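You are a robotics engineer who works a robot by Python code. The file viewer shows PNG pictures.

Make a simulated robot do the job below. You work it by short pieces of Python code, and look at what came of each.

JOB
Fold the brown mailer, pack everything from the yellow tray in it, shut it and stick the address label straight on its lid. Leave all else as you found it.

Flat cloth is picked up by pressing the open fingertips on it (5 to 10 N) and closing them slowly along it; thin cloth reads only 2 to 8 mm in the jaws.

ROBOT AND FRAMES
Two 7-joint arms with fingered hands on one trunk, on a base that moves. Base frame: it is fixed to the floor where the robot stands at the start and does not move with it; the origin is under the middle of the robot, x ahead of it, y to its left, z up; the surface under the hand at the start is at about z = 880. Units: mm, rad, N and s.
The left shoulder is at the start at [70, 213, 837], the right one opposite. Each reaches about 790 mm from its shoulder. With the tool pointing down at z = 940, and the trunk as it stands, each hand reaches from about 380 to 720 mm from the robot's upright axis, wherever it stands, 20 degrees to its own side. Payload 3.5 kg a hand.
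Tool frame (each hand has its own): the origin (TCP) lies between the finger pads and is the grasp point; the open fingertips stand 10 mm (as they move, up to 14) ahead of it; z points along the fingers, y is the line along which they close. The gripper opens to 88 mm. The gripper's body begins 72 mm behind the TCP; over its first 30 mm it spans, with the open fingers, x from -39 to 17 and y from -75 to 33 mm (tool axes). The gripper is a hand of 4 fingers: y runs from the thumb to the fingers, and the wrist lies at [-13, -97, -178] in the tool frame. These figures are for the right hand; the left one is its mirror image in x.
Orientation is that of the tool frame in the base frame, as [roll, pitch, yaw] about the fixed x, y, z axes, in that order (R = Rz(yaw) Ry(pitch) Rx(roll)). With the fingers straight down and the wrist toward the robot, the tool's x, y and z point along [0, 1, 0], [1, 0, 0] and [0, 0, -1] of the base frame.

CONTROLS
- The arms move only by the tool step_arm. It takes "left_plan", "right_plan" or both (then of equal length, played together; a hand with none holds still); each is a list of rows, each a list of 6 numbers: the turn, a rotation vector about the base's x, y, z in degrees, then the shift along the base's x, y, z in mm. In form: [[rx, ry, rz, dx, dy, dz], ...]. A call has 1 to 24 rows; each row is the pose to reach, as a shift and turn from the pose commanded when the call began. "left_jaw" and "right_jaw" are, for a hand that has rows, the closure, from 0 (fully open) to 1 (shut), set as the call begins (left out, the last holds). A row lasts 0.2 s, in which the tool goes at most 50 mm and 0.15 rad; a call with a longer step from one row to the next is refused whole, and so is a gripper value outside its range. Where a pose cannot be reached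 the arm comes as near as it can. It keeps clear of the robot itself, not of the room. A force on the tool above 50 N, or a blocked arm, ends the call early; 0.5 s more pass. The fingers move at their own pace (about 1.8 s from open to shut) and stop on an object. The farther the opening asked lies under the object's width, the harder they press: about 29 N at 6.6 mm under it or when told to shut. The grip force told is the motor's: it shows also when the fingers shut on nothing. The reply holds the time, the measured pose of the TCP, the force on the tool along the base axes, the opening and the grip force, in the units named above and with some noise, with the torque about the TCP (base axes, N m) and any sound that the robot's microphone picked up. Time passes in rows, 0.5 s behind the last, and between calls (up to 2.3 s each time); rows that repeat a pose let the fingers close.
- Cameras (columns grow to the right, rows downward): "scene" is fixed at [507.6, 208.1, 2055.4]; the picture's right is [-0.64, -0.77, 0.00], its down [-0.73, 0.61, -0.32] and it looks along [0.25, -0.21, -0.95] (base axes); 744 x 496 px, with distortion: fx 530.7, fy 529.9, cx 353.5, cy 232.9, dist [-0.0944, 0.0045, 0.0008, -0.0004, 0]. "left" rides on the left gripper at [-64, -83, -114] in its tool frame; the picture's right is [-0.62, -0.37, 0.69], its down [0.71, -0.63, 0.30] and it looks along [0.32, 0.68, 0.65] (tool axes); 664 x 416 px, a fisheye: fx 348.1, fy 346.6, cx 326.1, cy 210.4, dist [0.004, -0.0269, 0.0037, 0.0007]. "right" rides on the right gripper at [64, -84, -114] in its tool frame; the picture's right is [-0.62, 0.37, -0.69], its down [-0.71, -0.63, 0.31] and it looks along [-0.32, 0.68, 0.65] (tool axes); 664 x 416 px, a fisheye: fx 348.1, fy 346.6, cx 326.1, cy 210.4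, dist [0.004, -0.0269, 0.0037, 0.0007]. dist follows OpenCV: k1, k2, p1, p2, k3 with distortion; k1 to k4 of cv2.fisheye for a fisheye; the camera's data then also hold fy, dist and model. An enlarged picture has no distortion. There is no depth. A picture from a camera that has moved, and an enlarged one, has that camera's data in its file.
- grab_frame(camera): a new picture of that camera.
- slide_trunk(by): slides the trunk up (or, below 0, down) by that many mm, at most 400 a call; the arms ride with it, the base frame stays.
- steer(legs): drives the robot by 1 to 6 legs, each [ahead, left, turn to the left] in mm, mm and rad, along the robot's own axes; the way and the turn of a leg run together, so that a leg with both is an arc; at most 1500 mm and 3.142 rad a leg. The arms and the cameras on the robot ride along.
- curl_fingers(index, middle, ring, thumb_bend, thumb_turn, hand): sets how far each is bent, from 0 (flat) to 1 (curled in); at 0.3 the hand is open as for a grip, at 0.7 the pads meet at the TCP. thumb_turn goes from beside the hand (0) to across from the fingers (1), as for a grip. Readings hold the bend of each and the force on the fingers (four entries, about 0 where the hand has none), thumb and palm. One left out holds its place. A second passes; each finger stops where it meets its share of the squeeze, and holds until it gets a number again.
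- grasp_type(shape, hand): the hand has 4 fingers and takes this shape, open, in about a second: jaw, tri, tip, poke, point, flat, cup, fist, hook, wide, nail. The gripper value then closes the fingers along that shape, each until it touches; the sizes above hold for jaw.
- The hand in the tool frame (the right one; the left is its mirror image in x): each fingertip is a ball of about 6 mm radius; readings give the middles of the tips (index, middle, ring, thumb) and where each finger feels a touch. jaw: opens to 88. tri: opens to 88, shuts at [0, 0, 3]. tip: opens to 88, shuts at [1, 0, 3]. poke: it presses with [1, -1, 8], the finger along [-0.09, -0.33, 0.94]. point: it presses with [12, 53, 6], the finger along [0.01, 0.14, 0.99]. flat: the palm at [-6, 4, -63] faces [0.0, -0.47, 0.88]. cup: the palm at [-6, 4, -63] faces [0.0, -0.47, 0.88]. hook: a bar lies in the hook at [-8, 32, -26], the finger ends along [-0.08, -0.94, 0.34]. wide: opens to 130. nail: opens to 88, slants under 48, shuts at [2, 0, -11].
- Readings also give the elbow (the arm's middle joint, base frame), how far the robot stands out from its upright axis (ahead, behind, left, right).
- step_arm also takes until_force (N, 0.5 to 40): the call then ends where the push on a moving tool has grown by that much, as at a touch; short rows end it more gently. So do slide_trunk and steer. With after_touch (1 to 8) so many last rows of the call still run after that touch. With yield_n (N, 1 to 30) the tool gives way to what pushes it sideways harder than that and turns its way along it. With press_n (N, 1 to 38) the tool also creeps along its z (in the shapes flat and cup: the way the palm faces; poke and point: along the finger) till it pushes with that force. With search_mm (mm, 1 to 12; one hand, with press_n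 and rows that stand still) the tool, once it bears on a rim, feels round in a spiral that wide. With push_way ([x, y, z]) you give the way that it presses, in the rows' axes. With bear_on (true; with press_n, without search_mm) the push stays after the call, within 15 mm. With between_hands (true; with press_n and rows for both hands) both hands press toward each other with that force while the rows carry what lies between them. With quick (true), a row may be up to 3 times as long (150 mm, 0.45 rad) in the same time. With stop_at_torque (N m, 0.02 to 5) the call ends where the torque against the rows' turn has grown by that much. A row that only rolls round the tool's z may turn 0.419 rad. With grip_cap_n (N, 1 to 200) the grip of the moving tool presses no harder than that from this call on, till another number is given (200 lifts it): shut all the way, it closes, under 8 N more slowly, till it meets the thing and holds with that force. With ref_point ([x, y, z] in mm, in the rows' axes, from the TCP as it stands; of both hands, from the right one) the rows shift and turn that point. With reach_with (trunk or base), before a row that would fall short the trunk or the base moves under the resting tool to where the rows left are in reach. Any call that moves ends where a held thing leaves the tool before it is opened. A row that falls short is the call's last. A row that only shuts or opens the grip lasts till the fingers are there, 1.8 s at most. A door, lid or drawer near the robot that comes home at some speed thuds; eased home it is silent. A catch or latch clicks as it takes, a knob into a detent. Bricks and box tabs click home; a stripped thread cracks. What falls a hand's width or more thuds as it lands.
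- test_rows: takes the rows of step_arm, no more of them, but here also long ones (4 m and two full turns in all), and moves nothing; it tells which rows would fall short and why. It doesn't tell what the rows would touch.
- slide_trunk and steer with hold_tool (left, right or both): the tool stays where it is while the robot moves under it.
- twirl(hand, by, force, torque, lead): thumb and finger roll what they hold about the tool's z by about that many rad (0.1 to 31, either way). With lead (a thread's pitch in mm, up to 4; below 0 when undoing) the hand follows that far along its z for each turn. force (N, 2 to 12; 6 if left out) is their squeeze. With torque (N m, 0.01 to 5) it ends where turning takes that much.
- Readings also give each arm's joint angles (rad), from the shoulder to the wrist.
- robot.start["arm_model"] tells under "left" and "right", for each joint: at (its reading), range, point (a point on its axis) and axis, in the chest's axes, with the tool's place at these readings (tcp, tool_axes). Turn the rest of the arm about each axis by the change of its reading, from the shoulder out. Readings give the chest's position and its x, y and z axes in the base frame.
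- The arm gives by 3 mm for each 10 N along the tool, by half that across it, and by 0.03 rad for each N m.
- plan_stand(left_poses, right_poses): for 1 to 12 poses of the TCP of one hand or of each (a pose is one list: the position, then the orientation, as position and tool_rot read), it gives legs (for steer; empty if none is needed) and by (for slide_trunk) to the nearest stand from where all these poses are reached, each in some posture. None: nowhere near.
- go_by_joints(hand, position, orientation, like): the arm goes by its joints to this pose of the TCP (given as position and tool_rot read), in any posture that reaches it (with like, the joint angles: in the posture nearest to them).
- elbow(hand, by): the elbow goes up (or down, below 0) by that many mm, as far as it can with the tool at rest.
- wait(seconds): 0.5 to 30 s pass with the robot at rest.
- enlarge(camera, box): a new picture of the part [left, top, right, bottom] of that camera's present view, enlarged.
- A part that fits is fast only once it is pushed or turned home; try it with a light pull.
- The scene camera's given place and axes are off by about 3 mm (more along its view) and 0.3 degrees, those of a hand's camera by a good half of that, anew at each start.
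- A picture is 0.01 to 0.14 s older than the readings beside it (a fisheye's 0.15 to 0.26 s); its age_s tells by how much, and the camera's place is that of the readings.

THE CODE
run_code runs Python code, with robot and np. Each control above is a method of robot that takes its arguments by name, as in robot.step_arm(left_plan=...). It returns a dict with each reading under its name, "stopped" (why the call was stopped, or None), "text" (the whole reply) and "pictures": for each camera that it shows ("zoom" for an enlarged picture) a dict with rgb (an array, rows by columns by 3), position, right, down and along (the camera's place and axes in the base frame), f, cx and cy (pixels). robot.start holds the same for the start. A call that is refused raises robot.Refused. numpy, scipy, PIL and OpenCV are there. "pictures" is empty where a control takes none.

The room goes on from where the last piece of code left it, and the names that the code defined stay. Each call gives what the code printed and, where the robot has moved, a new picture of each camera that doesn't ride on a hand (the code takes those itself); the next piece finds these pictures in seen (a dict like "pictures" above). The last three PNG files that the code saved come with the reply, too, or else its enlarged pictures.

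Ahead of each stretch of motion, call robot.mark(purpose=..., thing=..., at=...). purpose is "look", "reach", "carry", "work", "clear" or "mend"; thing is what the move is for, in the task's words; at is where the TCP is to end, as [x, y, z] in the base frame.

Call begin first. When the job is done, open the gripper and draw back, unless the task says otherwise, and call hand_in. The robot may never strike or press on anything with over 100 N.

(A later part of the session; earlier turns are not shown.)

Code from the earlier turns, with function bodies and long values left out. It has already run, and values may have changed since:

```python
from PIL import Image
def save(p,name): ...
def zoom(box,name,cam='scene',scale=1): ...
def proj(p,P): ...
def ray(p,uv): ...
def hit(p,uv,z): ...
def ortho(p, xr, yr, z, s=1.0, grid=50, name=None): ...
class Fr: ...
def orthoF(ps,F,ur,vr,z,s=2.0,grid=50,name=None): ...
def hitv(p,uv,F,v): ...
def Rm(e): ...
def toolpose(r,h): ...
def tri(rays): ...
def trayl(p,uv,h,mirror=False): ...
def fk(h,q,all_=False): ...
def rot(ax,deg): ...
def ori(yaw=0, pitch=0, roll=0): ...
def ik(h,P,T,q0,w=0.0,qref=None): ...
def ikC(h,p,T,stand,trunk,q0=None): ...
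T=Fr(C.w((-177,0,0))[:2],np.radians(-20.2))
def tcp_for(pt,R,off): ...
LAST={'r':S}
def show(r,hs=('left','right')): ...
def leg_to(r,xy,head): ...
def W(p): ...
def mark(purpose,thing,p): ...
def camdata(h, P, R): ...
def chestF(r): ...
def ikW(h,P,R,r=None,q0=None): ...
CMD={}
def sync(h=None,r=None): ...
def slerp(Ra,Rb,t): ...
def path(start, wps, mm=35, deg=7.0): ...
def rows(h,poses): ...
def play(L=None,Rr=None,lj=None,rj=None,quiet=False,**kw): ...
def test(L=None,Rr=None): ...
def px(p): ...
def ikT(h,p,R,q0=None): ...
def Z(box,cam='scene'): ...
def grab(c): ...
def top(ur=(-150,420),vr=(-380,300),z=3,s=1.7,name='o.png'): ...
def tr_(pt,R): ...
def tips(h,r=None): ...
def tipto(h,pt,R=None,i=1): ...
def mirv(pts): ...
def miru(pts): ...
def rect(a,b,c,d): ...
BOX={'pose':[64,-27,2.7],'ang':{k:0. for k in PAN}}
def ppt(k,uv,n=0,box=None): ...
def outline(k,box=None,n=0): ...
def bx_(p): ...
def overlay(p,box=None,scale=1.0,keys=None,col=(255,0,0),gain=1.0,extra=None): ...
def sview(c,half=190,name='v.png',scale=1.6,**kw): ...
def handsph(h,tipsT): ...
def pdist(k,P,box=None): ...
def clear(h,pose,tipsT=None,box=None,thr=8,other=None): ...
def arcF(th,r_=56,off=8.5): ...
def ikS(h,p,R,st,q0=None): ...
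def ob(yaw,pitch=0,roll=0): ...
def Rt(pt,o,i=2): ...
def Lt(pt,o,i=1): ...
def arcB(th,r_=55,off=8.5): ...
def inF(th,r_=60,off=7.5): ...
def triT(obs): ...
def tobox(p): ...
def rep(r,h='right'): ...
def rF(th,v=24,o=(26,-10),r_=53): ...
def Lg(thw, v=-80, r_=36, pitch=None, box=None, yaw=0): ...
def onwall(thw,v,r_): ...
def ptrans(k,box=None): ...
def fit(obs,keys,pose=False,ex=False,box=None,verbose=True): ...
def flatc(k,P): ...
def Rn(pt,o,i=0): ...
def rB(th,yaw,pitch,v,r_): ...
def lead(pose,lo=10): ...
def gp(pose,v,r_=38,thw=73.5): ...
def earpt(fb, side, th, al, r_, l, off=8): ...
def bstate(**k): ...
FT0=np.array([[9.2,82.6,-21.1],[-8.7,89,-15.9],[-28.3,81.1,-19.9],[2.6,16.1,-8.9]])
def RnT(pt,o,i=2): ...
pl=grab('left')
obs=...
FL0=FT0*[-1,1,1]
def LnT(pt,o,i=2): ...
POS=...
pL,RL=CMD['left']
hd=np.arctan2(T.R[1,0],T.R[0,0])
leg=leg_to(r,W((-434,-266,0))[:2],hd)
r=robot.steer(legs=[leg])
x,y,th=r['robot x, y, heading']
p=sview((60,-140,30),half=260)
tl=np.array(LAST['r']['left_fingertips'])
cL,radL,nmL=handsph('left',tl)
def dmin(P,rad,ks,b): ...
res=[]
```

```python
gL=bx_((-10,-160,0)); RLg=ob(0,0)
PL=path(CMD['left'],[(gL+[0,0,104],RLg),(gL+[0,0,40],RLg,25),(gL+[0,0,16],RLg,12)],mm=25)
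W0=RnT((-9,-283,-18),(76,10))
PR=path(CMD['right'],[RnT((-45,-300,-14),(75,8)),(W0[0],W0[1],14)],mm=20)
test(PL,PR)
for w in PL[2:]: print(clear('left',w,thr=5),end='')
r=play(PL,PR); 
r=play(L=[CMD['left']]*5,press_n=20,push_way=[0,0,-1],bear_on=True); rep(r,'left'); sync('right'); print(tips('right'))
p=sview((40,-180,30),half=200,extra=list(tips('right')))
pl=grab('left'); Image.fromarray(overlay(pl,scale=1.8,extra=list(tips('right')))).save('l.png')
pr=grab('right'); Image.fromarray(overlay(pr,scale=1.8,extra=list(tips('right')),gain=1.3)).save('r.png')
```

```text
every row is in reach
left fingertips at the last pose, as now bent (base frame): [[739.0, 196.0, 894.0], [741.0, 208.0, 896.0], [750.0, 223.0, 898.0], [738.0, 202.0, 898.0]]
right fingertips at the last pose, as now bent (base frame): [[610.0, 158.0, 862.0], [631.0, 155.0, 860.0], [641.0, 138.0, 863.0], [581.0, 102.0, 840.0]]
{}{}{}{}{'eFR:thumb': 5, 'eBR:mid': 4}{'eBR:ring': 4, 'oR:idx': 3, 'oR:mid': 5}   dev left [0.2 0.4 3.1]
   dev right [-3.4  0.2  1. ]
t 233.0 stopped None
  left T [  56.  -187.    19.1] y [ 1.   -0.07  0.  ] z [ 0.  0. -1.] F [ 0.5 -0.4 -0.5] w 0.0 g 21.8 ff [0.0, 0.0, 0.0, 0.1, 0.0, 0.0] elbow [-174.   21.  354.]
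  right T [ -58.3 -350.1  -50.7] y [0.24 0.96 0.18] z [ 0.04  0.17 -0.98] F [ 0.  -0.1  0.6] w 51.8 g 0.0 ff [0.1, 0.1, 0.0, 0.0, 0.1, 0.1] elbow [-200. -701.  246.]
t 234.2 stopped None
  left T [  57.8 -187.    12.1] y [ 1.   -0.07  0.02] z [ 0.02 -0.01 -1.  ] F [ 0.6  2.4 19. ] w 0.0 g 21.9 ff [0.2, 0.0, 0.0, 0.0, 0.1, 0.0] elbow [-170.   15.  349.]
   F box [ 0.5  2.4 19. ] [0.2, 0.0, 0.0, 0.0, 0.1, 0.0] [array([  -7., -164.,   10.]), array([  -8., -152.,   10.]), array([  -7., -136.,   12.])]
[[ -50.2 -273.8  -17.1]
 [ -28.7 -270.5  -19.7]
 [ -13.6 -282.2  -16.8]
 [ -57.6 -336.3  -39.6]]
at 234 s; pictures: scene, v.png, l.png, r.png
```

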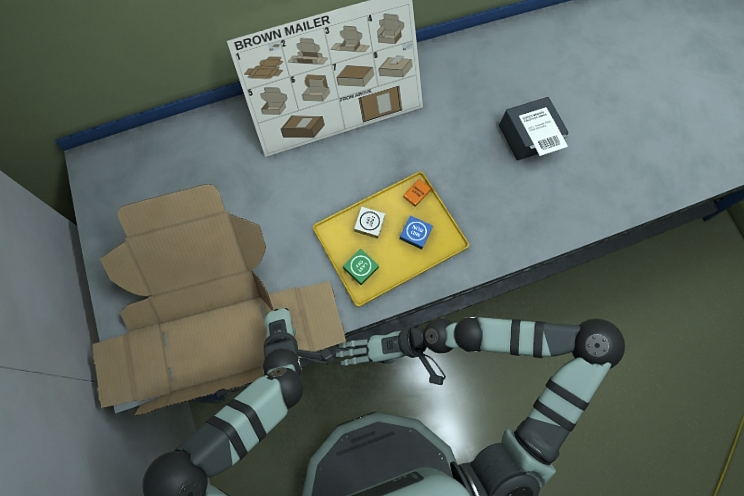

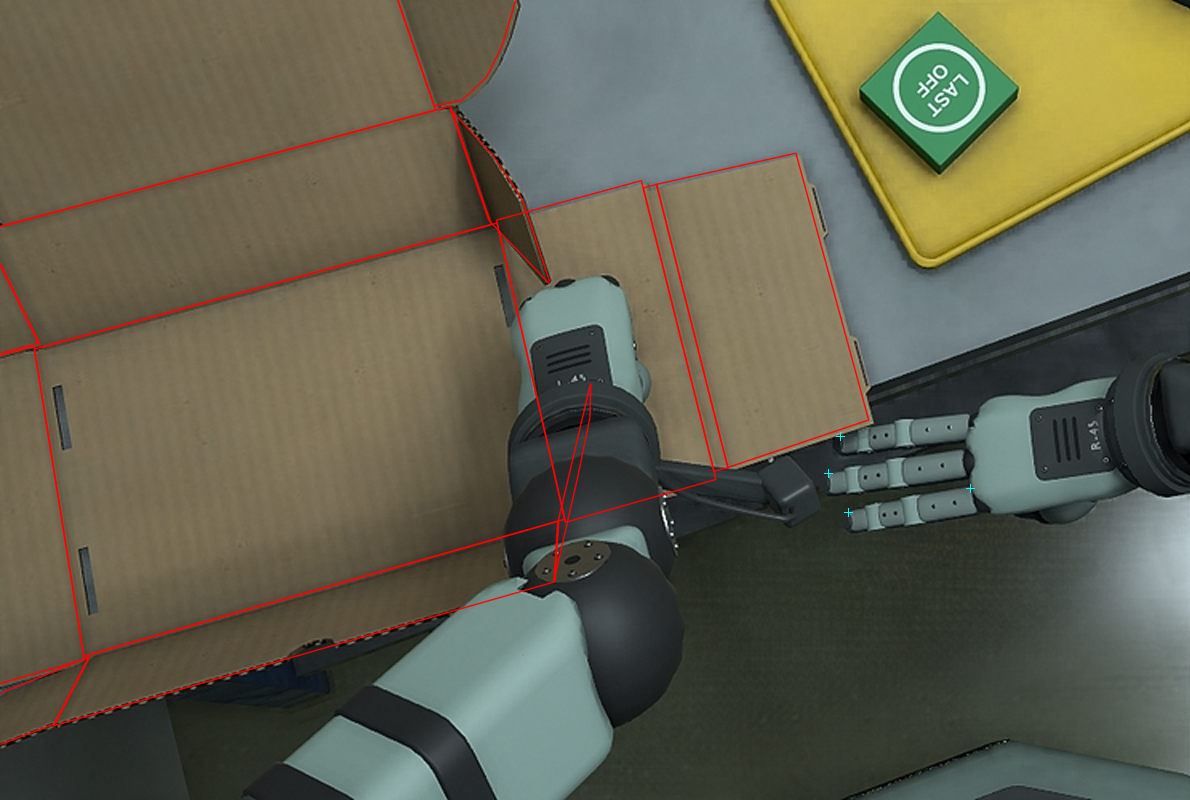

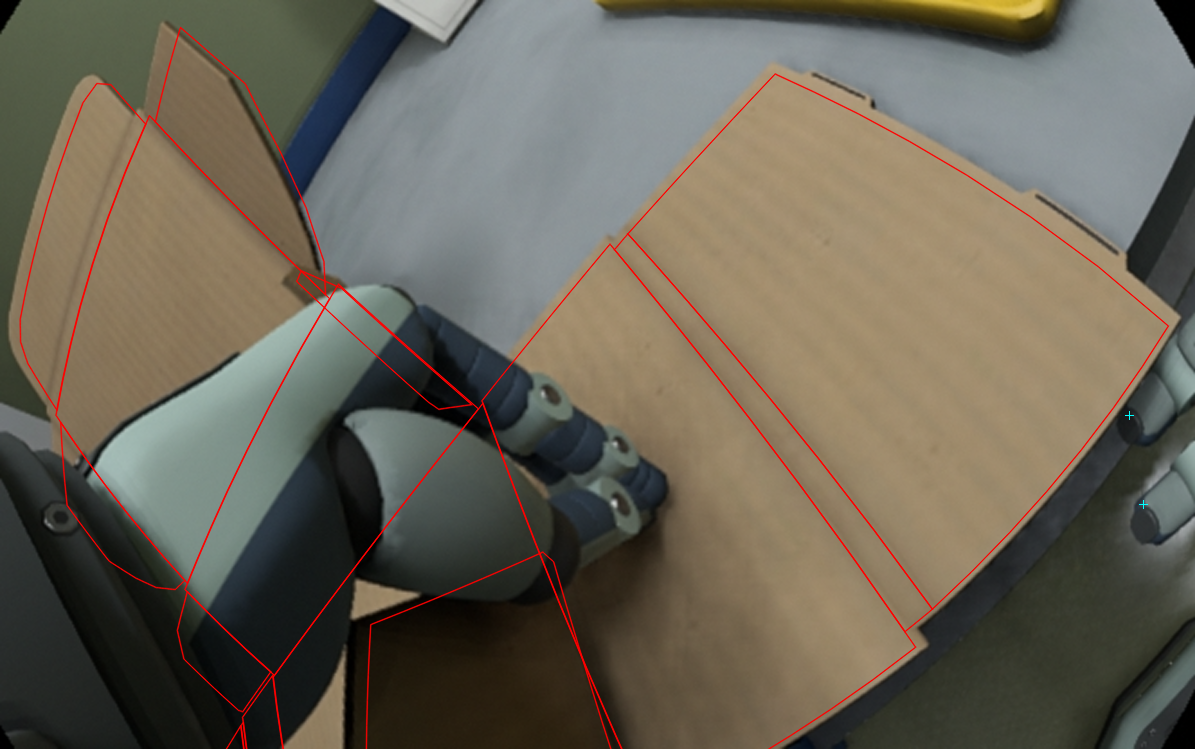

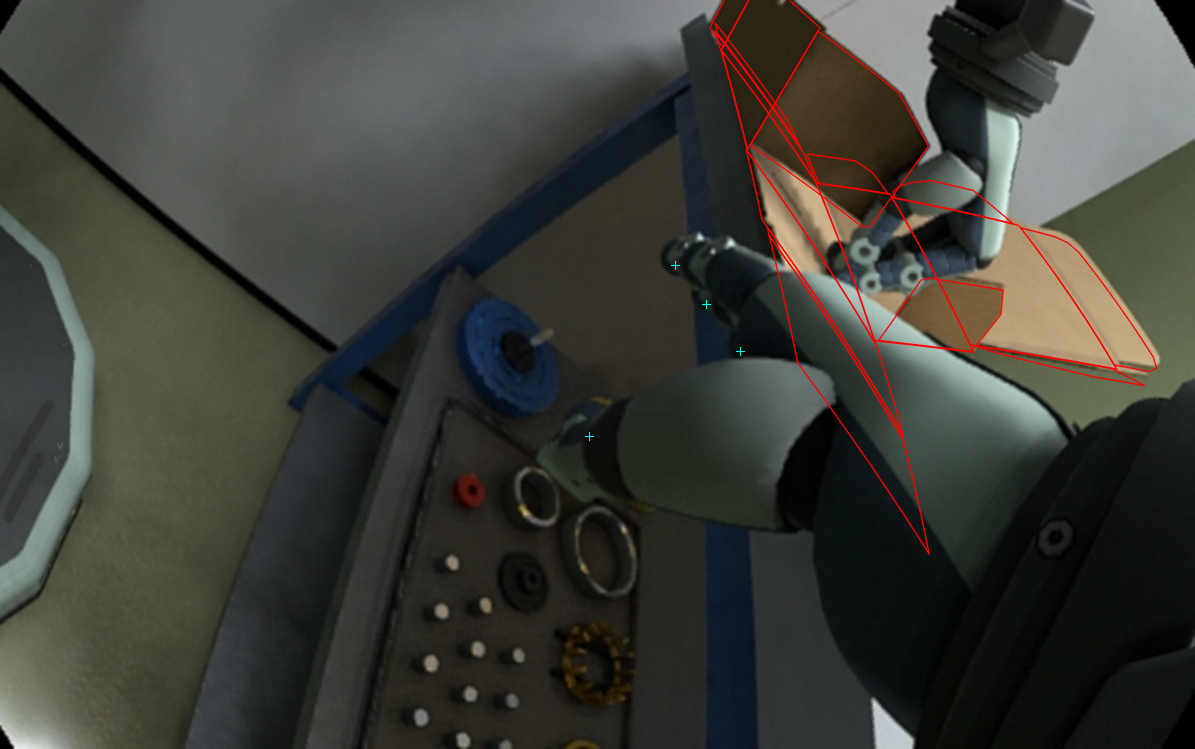

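```python
wl=[RnT((-7,-282,-15),(76,10))+(8,),RnT((-7,-281,4),(76,10))+(10,),Rn((-58,-252,14),(84,6),2)+(10,),Rn((-44,-252,21),(88,3),2)+(11,),Rn((-50,-246,31),(90,0),1)+(11,),Rn((-46,-236,44),(90,0),1),Rn((-46,-222,54),(90,0),1),Rn((-46,-204,59),(90,0),1)]
P=path(CMD['right'],wl,mm=11,deg=4); print(len(P)); test(Rr=P)
for w in wl: print(clear('right',w[:2],FT0,bstate(sR=0),thr=4,other=('left',CMD['left'])),end='')
mark('work','right inner side panel of the mailer (crease)',P[-1][0])
r=play(Rr=P,until_force=8); rep(r); rep(r,'left')
BOX['ang']['sR']=85
p=sview((40,-180,30),half=200,extra=list(tips('right')))
pl=grab('left'); Image.fromarray(overlay(pl,scale=1.8,extra=list(tips('right')))).save('l.png')
pr=grab('right'); Image.fromarray(overlay(pr,scale=1.8,extra=list(tips('right')),gain=1.3)).save('r.png')
```

```text
18
every row is in reach
right fingertips at the last pose, as now bent (base frame): [[668.0, 178.0, 943.0], [689.0, 178.0, 939.0], [702.0, 164.0, 943.0], [647.0, 115.0, 932.0]]
{'iR:ring': -2, 'table:ring': 3}{'iR:ring': -5, 'table:ring': 4}{'iR:mid': 3}{}{}{}{}{}t 240.5 stopped None
  right T [   0.4 -316.8   43.7] y [ 0.07  1.   -0.  ] z [ 0. -0. -1.] F [ 0.5 -2.5  0.8] w 52.3 g 1.1 ff [0.1, 1.9, 0.0, 0.0, 0.0, 0.0] elbow [-175. -624.  313.]
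  > right_touch: [-, [-8.0, 89.8, -8.8], -, -]
   F box [ 0.7 -2.4  0.8] [0.1, 1.9, 0.0, 0.0, 0.0, 0.0] [array([ -65., -213.,   65.]), array([ -48., -209.,   54.]), array([ -29., -211.,   64.])]
   F box [ 0.   2.2 20.6] [0.0, 0.1, 0.0, 0.0, 0.0, 0.1] [array([  -6., -164.,   10.]), array([  -7., -152.,   10.]), array([  -6., -136.,   12.])]
at 241 s; pictures: scene, v.png, l.png, r.png
```

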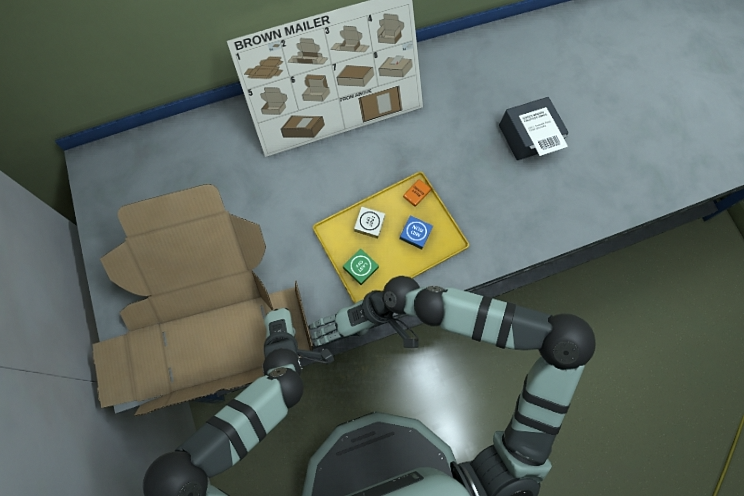

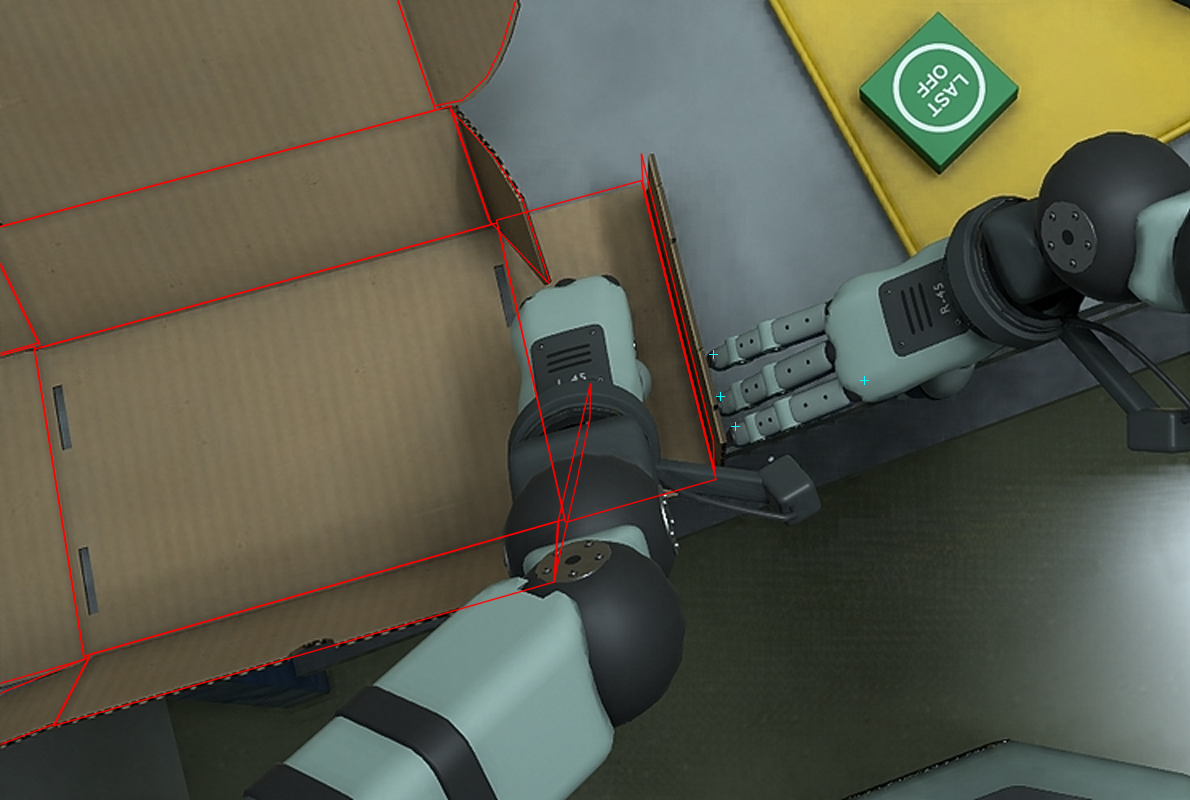

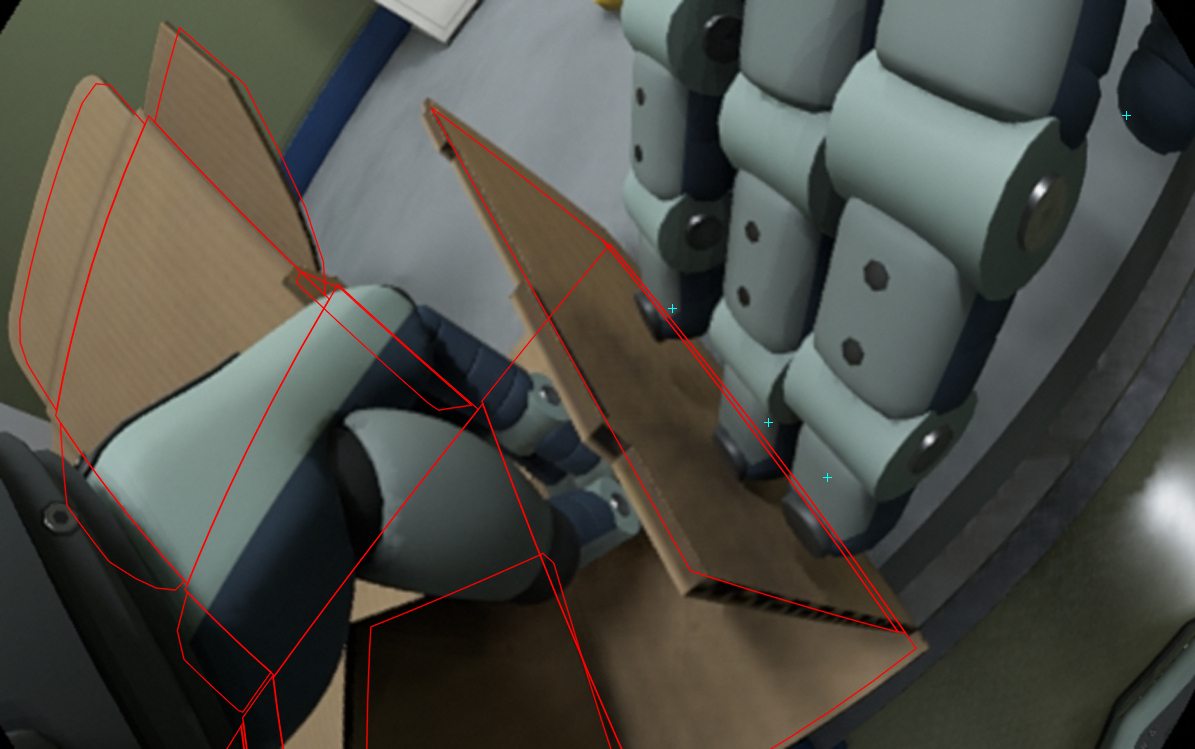

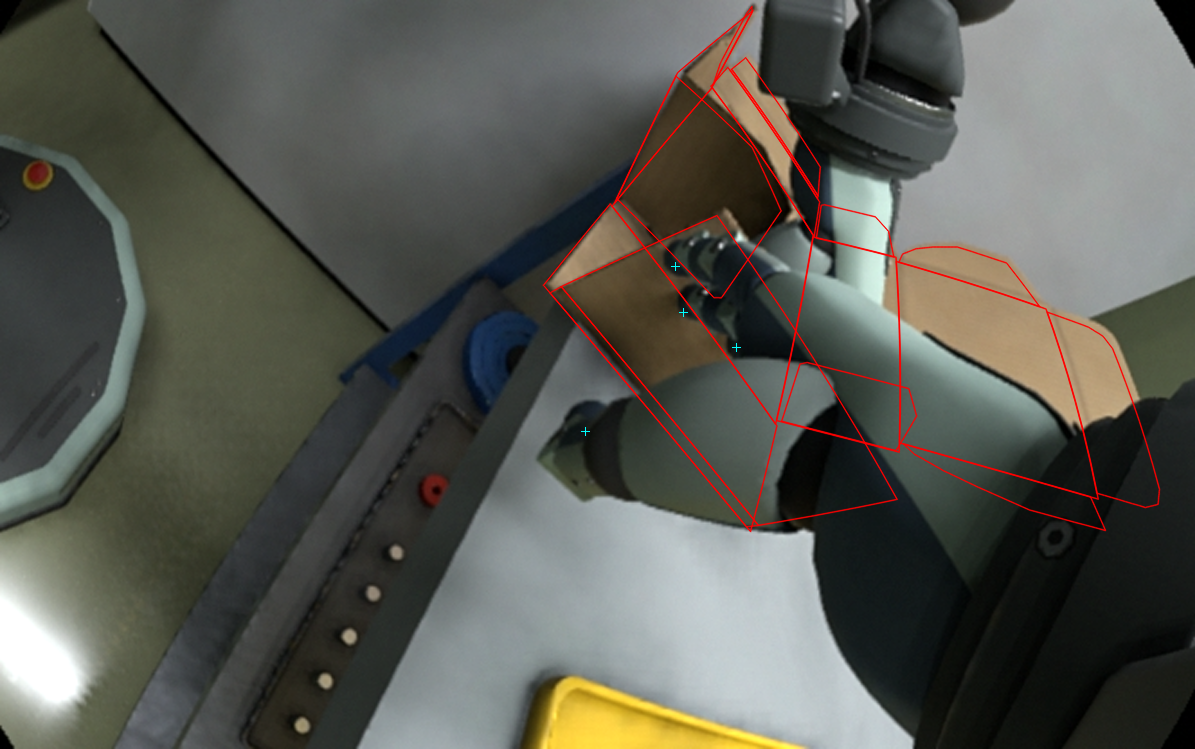

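```python
P=path(CMD['right'],[Rn((-46,-189,59),(90,0),1)],mm=8)
r=play(Rr=P,until_force=3); rep(r); rep(r,'left')
BOX['ang']['sR']=96
z1=Z([440,290,550,400],'left'); Image.fromarray(overlay(z1,scale=1.2,gain=1.5,keys=['oR','sR','iR'])).save('l.png')
z2=Z([280,90,420,230],'right'); Image.fromarray(overlay(z2,scale=1.2,gain=1.5,keys=['oR','sR','iR'])).save('r.png')
pl=grab('left'); Image.fromarray(overlay(pl,scale=1.8,extra=list(tips('right')))).save('v.png')
```

```text
t 241.8 stopped stopped in row 2 (right hand): the force on the tool changed by as much as was asked; the commanded pose now lies on the row's line, as far along as the tool got
  right T [   2.2 -308.8   44. ] y [ 0.07  1.   -0.  ] z [ 0. -0. -1.] F [-0.  -1.4  0.3] w 52.3 g 0.4 ff [0.1, 1.3, 0.0, 0.0, 0.1, 0.0] elbow [-170. -617.  314.]
  > right_touch: [-, [-6.8, 91.3, -10.7], -, -]
   F box [ 0.1 -1.4  0.3] [0.1, 1.3, 0.0, 0.0, 0.1, 0.0] [array([ -64., -205.,   65.]), array([ -51., -200.,   56.]), array([ -28., -203.,   64.])]
   F box [ 0.9  2.2 19.3] [0.0, 0.1, 0.1, 0.0, 0.0, 0.0] [array([  -6., -164.,   10.]), array([  -7., -152.,   10.]), array([  -6., -136.,   12.])]
at 242 s; pictures: scene, l.png, r.png, v.png
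```

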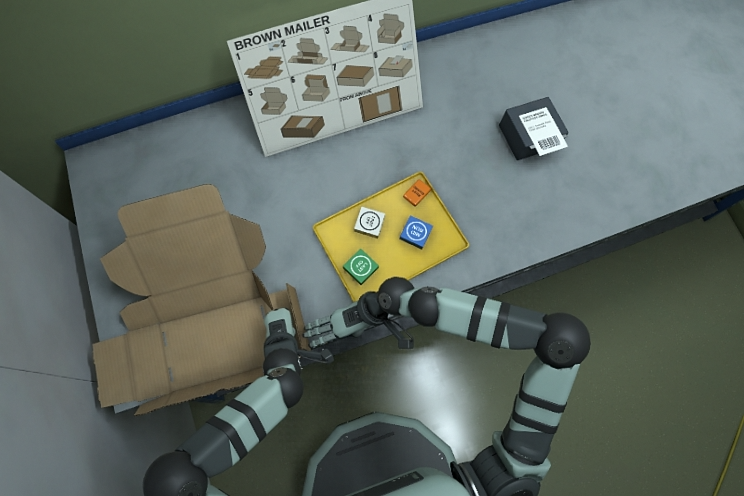

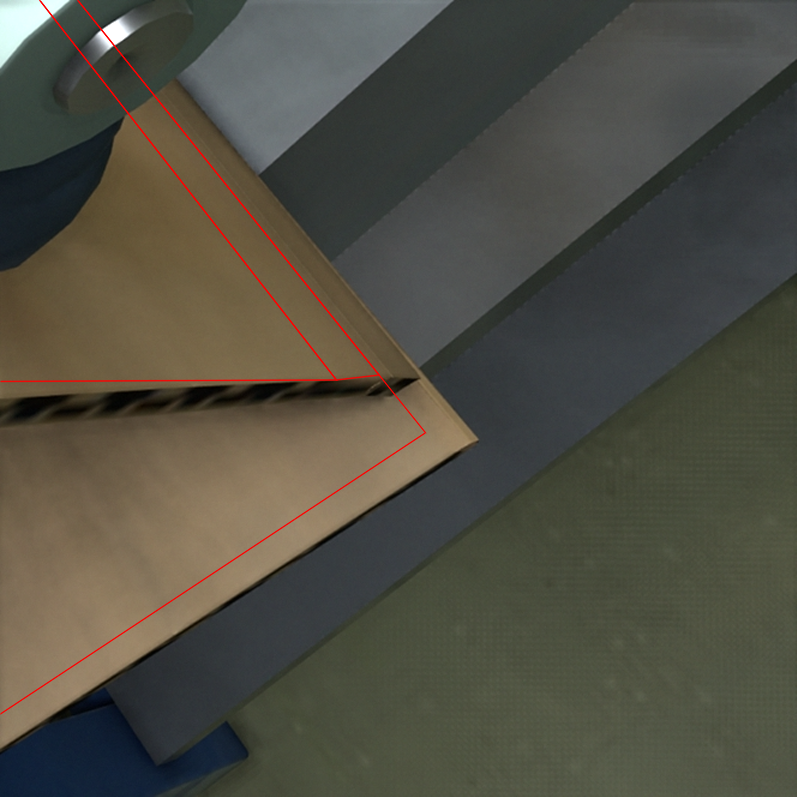

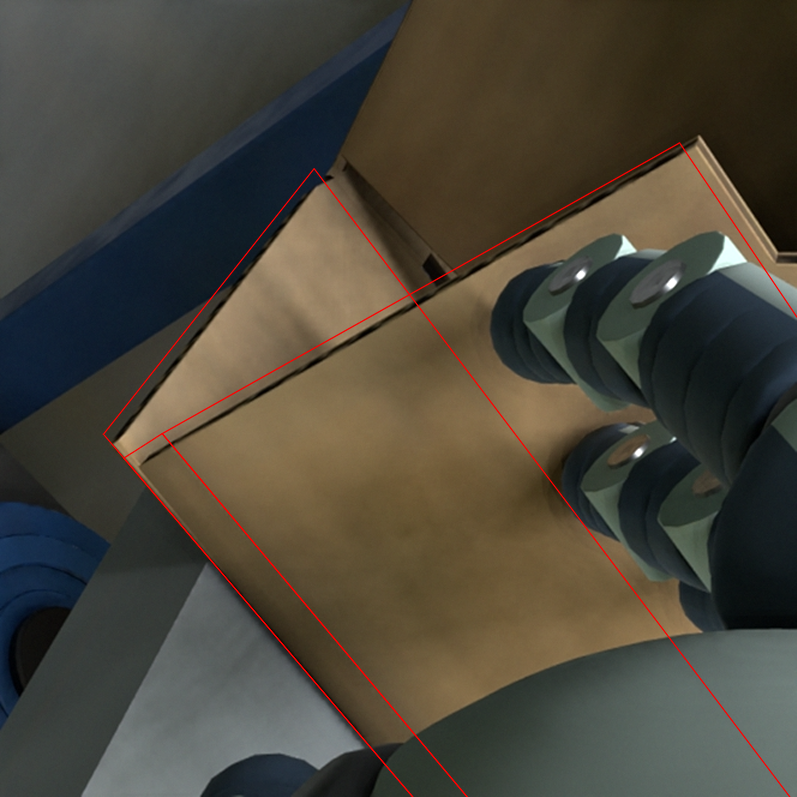

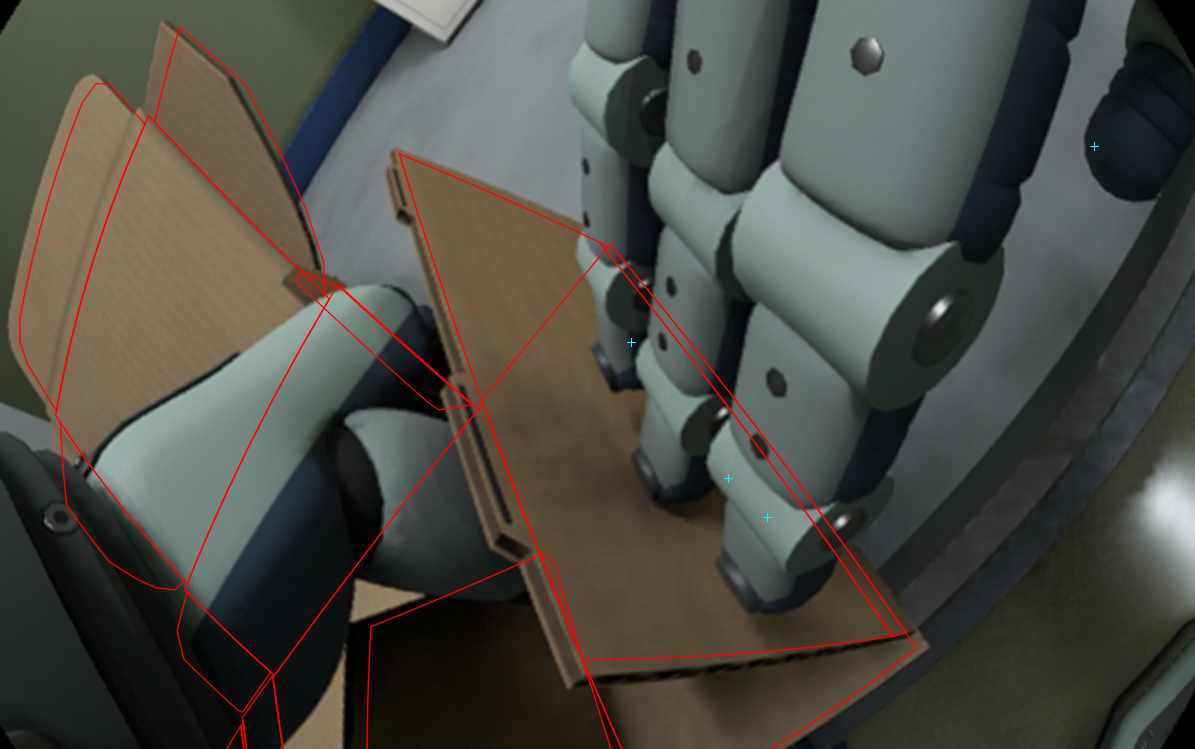

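```python
PR=path(CMD['right'],[Rn((-46,-228,56),(90,0),1)+(16,),Rn((-56,-268,40),(88,2),1)+(20,),RnT((-34,-290,22),(80,6))],mm=25)
mark('clear','right inner side panel of the mailer',PR[-1][0])
r=play(Rr=PR,quiet=True); sync('right')
pl0=grab('left')
pL,RL=CMD['left']; hL=bx_((-17,20,0)); RLh=ob(0,12)
PL=path(CMD['left'],[(pL+[0,0,30],RL,15),(pL+[0,0,104],RL,37)])
W0=RnT((-8,-208,-18),(76,10))
PR=path(CMD['right'],[RnT((-40,-262,-12),(77,10)),RnT((-30,-218,-18),(76,10))],mm=20)
test(PL,PR)
mark('reach','base of the mailer (hold it down)',hL+[0,0,11])
r=play(PL,PR,quiet=True); sync()
PL=path(CMD['left'],[(hL+[0,-30,104],RLh),(hL+[0,0,70],RLh),(hL+[0,0,32],RLh,20),(hL+[0,0,14],RLh,10)],mm=40)
PR=path(CMD['right'],[W0],mm=4)
test(PL,PR)
r=play(PL,PR)
r=play(L=[CMD['left']]*5,press_n=24,push_way=[0,0,-1],bear_on=True); rep(r,'left'); sync('right'); print(tips('right'))
BOX['ang']['sR']=48
Image.fromarray(overlay(pl0,scale=1.8)).save('l.png')
p=sview((40,-130,30),half=220,extra=list(tips('right')))
```

```text
dev right [ 1.7  1.9 -0. ]
every row is in reach
left fingertips at the last pose, as now bent (base frame): [[738.0, 199.0, 982.0], [742.0, 210.0, 983.0], [750.0, 224.0, 986.0], [738.0, 204.0, 984.0]]
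right fingertips at the last pose, as now bent (base frame): [[616.0, 224.0, 862.0], [636.0, 221.0, 858.0], [647.0, 204.0, 861.0], [585.0, 169.0, 839.0]]
   dev left [ -1.3   0.7 -11.3]
every row is in reach
left fingertips at the last pose, as now bent (base frame): [[805.0, 365.0, 892.0], [808.0, 376.0, 893.0], [816.0, 390.0, 895.0], [804.0, 370.0, 893.0]]
right fingertips at the last pose, as now bent (base frame): [[640.0, 226.0, 861.0], [660.0, 223.0, 858.0], [671.0, 206.0, 860.0], [609.0, 171.0, 838.0]]
t 249.9 stopped None
  left T [61.9 -8.8 15. ] y [ 0.98 -0.07  0.21] z [ 0.21 -0.01 -0.98] F [ 1.6 -0.1 -1. ] w 0.0 g 21.9 ff [0.0, 0.0, 0.0, 0.1, 0.0, 0.0] elbow [-258.  190.  260.]
  right T [ -53.6 -275.   -52.8] y [0.24 0.96 0.17] z [ 0.04  0.17 -0.98] F [-0.4  0.3  0.5] w 52.3 g 0.1 ff [0.0, 0.1, 0.1, 0.1, 0.0, 0.0] elbow [-144. -638.  263.]
t 251.0 stopped None
  left T [60.8 -8.8 11.2] y [ 0.97 -0.07  0.23] z [ 0.23 -0.01 -0.97] F [-4.9  4.5 24.9] w 0.0 g 22.3 ff [0.0, 0.0, 0.0, 0.0, 0.1, 0.1] elbow [-257.  193.  255.]
   F box [-5.2  4.1 24.9] [0.0, 0.0, 0.0, 0.0, 0.1, 0.1] [array([-16.,  14.,   9.]), array([-17.,  26.,   9.]), array([-16.,  42.,  11.])]
[[ -46.2 -200.5  -18.9]
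 [ -26.6 -195.8  -22. ]
 [ -10.4 -207.5  -19.9]
 [ -55.  -261.1  -42.1]]
at 251 s; pictures: scene, l.png, v.png
```

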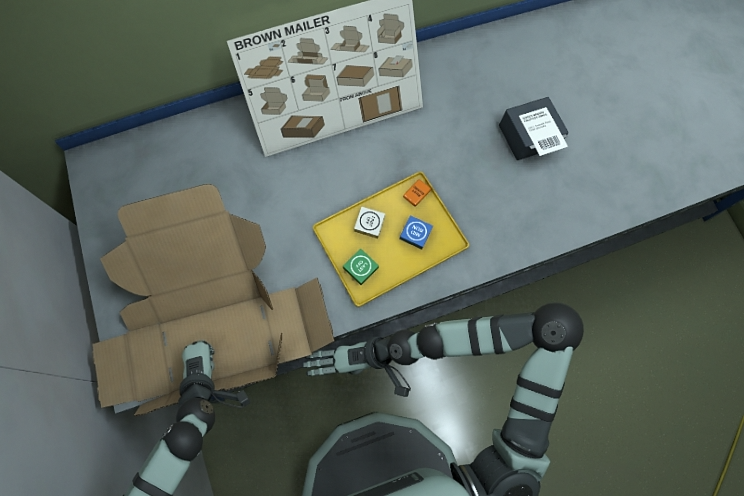

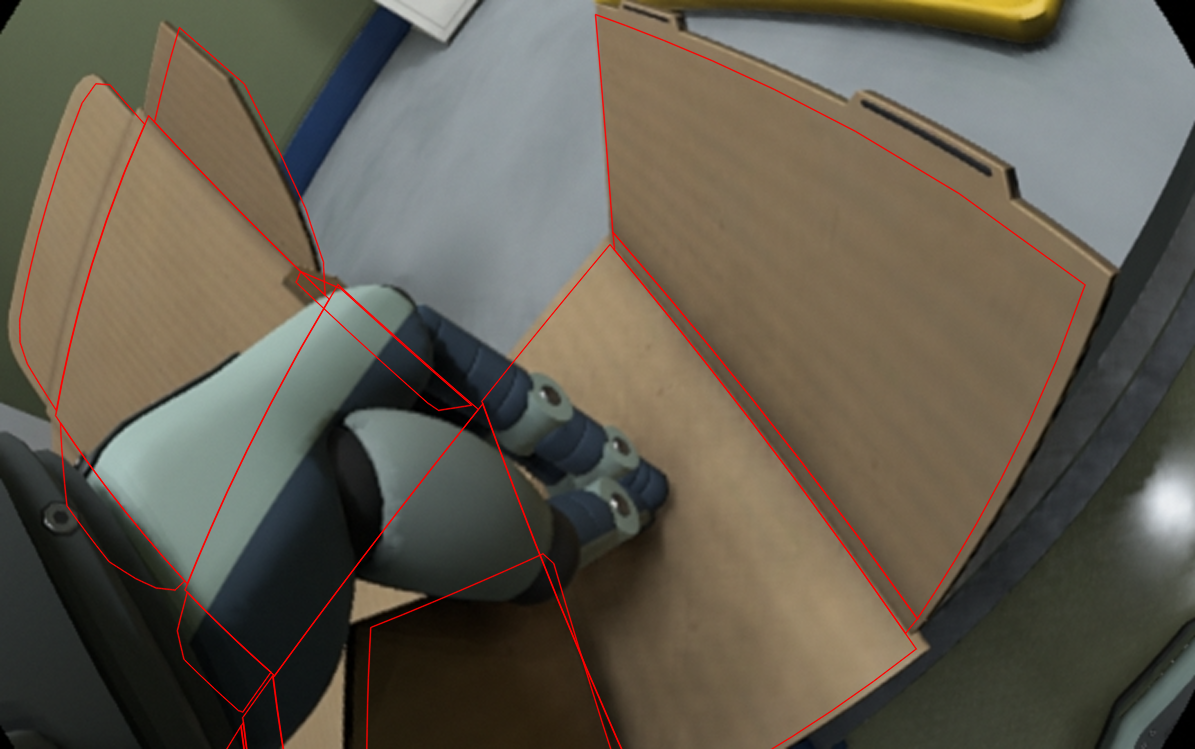

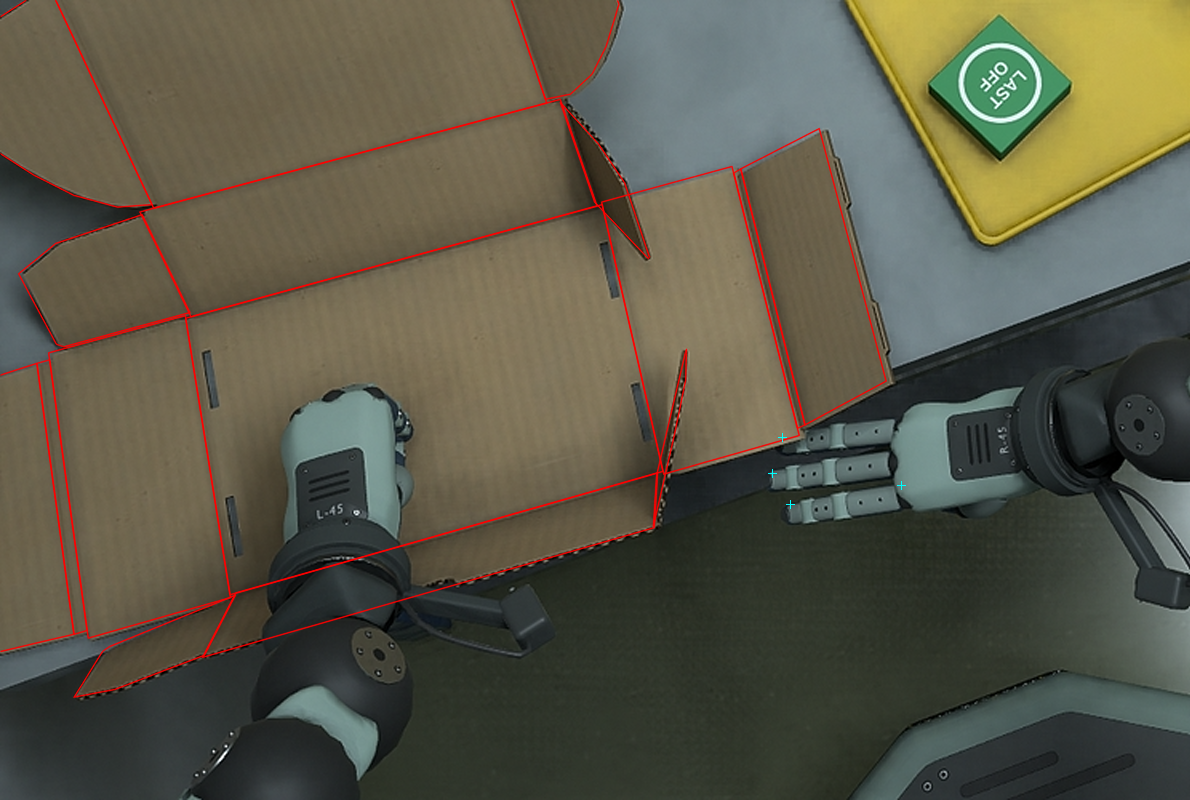

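```python
wl=[RnT((-7,-207,-15),(76,10))+(8,),RnT((-7,-206,4),(76,10))+(10,),Rn((-62,-183,14),(84,6),2)+(10,),Rn((-46,-181,22),(88,3),2)+(11,),Rn((-50,-174,32),(90,0),1),Rn((-44,-162,46),(90,0),1),Rn((-38,-146,57),(90,0),1),Rn((-34,-127,61),(90,0),1),Rn((-32,-116,61),(90,0),1)]
P=path(CMD['right'],wl,mm=11,deg=4); print(len(P)); test(Rr=P)
mark('work','right side wall of the mailer (fold up)',P[-1][0])
r=play(Rr=P,until_force=8); rep(r); rep(r,'left')
BOX['ang'].update(oR=95,eFR=95,eBR=95)
p=sview((40,-130,30),half=200,extra=list(tips('right')))
pl=grab('left'); Image.fromarray(overlay(pl,scale=1.8,extra=list(tips('right')))).save('l.png')
pr=grab('right'); Image.fromarray(overlay(pr,scale=1.8,extra=list(tips('right')),gain=1.3)).save('r.png')
```

```text
20
every row is in reach
right fingertips at the last pose, as now bent (base frame): [[718.0, 252.0, 946.0], [738.0, 251.0, 941.0], [753.0, 237.0, 945.0], [697.0, 189.0, 934.0]]
   dev right [-0.5 -0.8  2.9]
t 258.2 stopped None
  right T [  21.6 -230.9   48. ] y [ 0.07  1.   -0.  ] z [-0.01 -0.   -1.  ] F [-2.4 -4.7 -0.1] w 52.3 g 2.0 ff [0.1, 4.4, 0.1, 0.0, 0.1, 0.0] elbow [-139. -548.  316.]
  > right_touch: [-, [-10.4, 96.0, -16.0], -, -]
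   F box [-2.1 -4.9 -0.1] [0.1, 4.4, 0.1, 0.0, 0.1, 0.0] [array([ -51., -125.,   68.]), array([ -28., -116.,   64.]), array([ -13., -123.,   68.])]
   F box [-5.6  3.7 23.3] [0.0, 0.0, 0.1, 0.0, 0.0, 0.1] [array([-15.,  14.,   9.]), array([-16.,  26.,   9.]), array([-16.,  42.,  12.])]
at 258 s; pictures: scene, v.png, l.png, r.png
```

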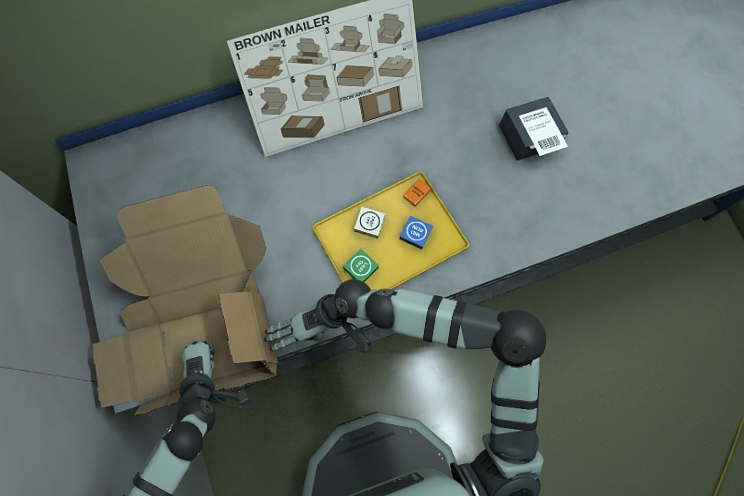

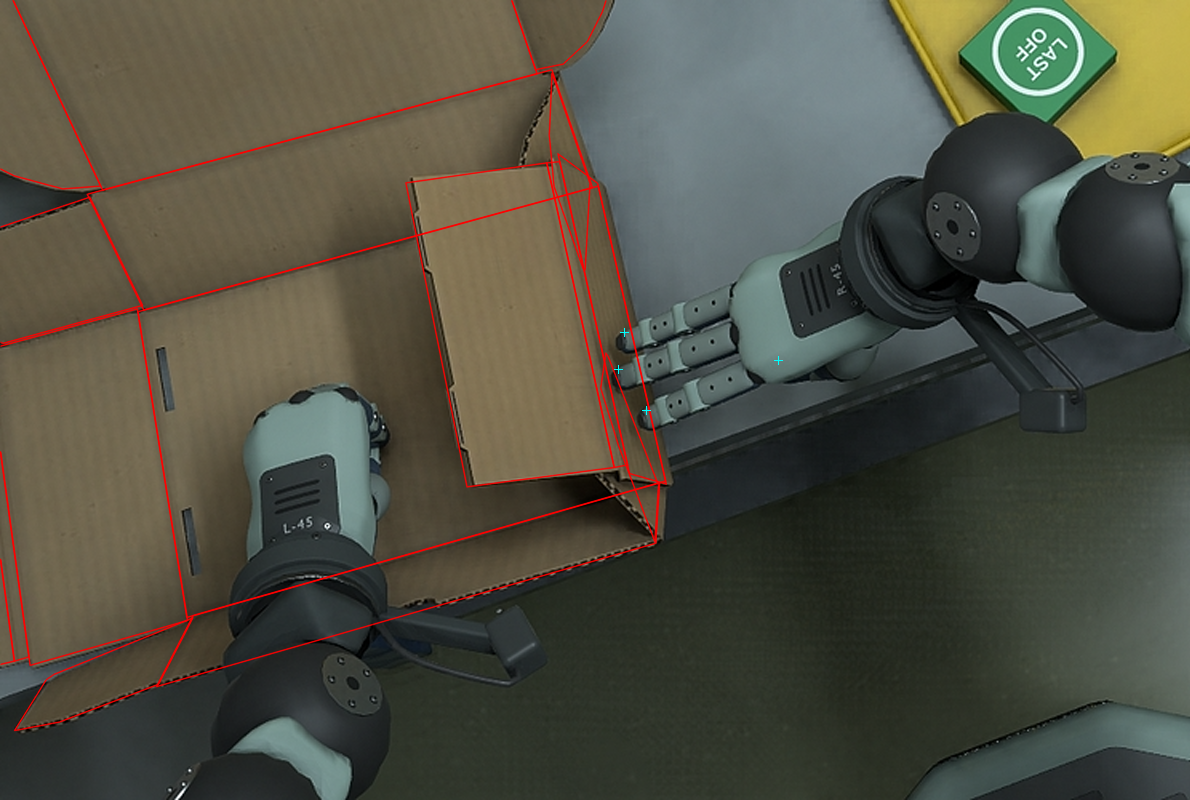

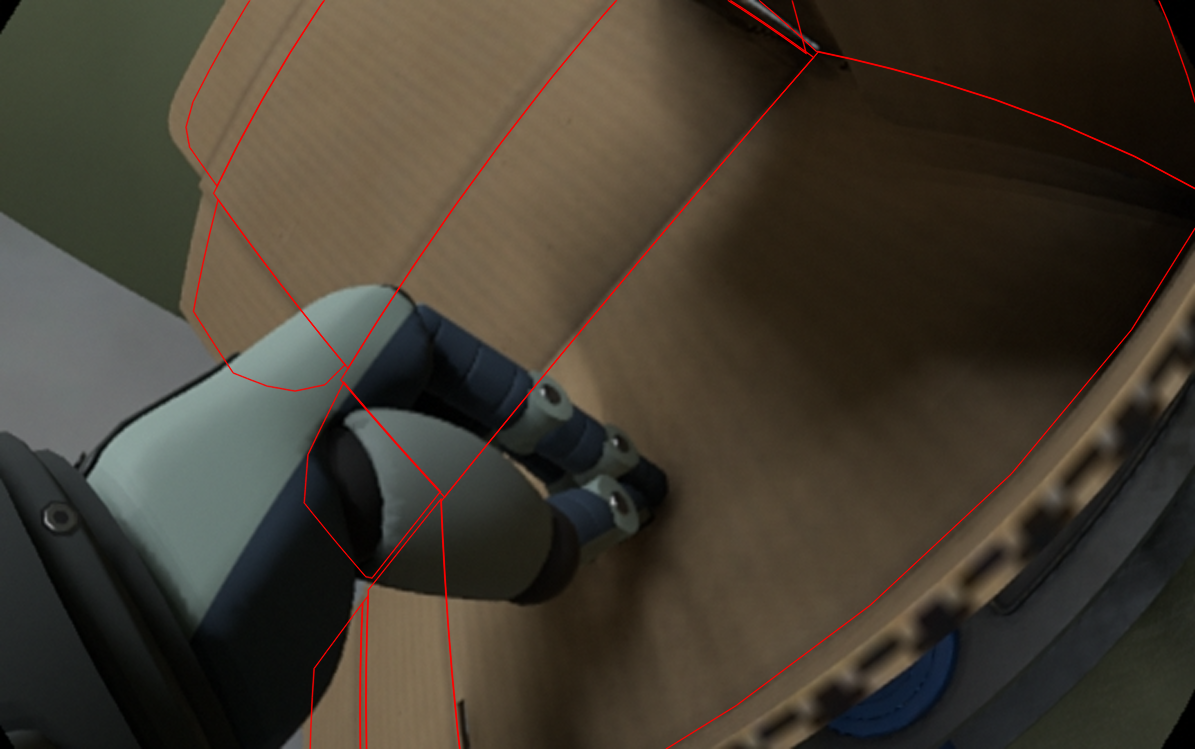

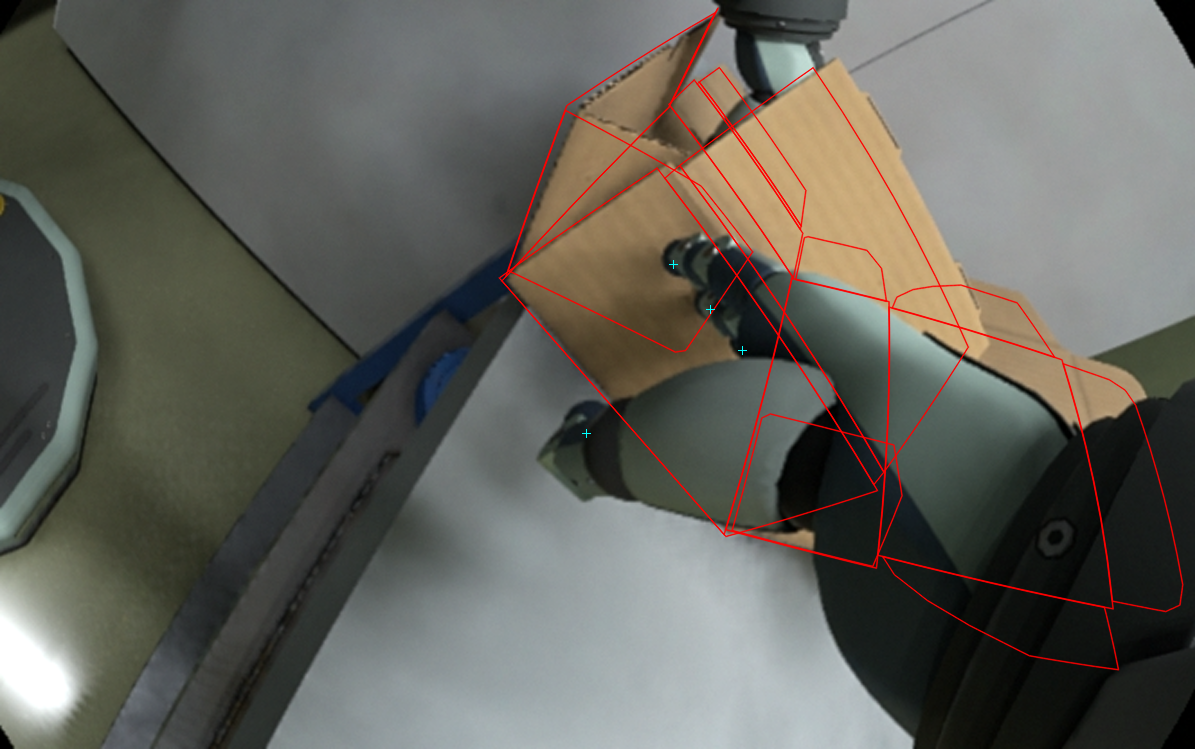

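```python
def jawpose(f,t,U,side=-1,zt=5):
    # f,t = (|v|,z) of finger tips and thumb tip ; side -1: right wall (right hand), +1: left wall (left hand)
    f=np.array(f,float); t=np.array(t,float); d=np.array([t[0]-f[0],f[1]-t[1]]); c=(100-np.linalg.norm(d))/88; pt=np.degrees(np.arctan2(d[1],d[0]))
    R=ob(-side*90,pt); m=(f+t)/2
    return (bx_((U,side*m[0],m[1]))-zt*R[:,2],R),round(c,2),round(pt,1)
def ftip(phi,s=45,psi=90,off=7.5):
    a=np.radians(psi); b=np.radians(psi+phi); H=np.array([118.5+77.5*np.cos(a),1.5+77.5*np.sin(a)])
    return H+s*np.array([np.cos(b),np.sin(b)])+off*np.array([np.sin(b),-np.cos(b)])
for ps,ph in ((50,45),(72,52),(90,68),(90,80),(90,100),(90,135),(90,160)): print(ps,ph,ftip(ph,45,ps).round(0))
U=-20
wJ,cJ,ptJ=jawpose(ftip(68),(126,52),U); print(wJ[0],cJ,ptJ)
def shift(w,dv,dz,du=0): return (w[0]+rot('z',BOX['pose'][2])@np.array([du,dv,dz]),w[1])
w1=shift(wJ,-112,2); w2=shift(wJ,-45,16)
P=path(CMD['right'],[(bx_((-38,-250,62)),ob(90,20)),w1],mm=20,deg=5); print(len(P))
P2=path(w1,[w2,wJ],mm=12); test(Rr=P+P2)
for w in (w1,w2,wJ): print(ikT('right',*w)[:2])
```

```text
50 45 [172. 106.]
72 52 [124. 117.]
90 68 [ 80. 103.]
90 80 [75. 94.]
90 100 [73. 79.]
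90 135 [81. 52.]
90 160 [96. 39.]
[  49.62 -133.33   80.78] 0.35 47.6
10
every row is in reach
right fingertips at the last pose, as now bent (base frame): [[760.0, 295.0, 1035.0], [784.0, 294.0, 1037.0], [795.0, 281.0, 1036.0], [751.0, 260.0, 978.0]]
(array([ 1.87,  0.75,  1.12,  1.81, -0.26, -0.48, -1.45]), np.float64(0.0015311668615358878))
(array([ 1.85,  0.57,  1.19,  1.73, -0.24, -0.37, -1.39]), np.float64(0.0014451795571758825))
(array([ 1.79,  0.43,  1.21,  1.65, -0.24, -0.31, -1.41]), np.float64(0.001475331027377554))
at 258 s; pictures: scene
```

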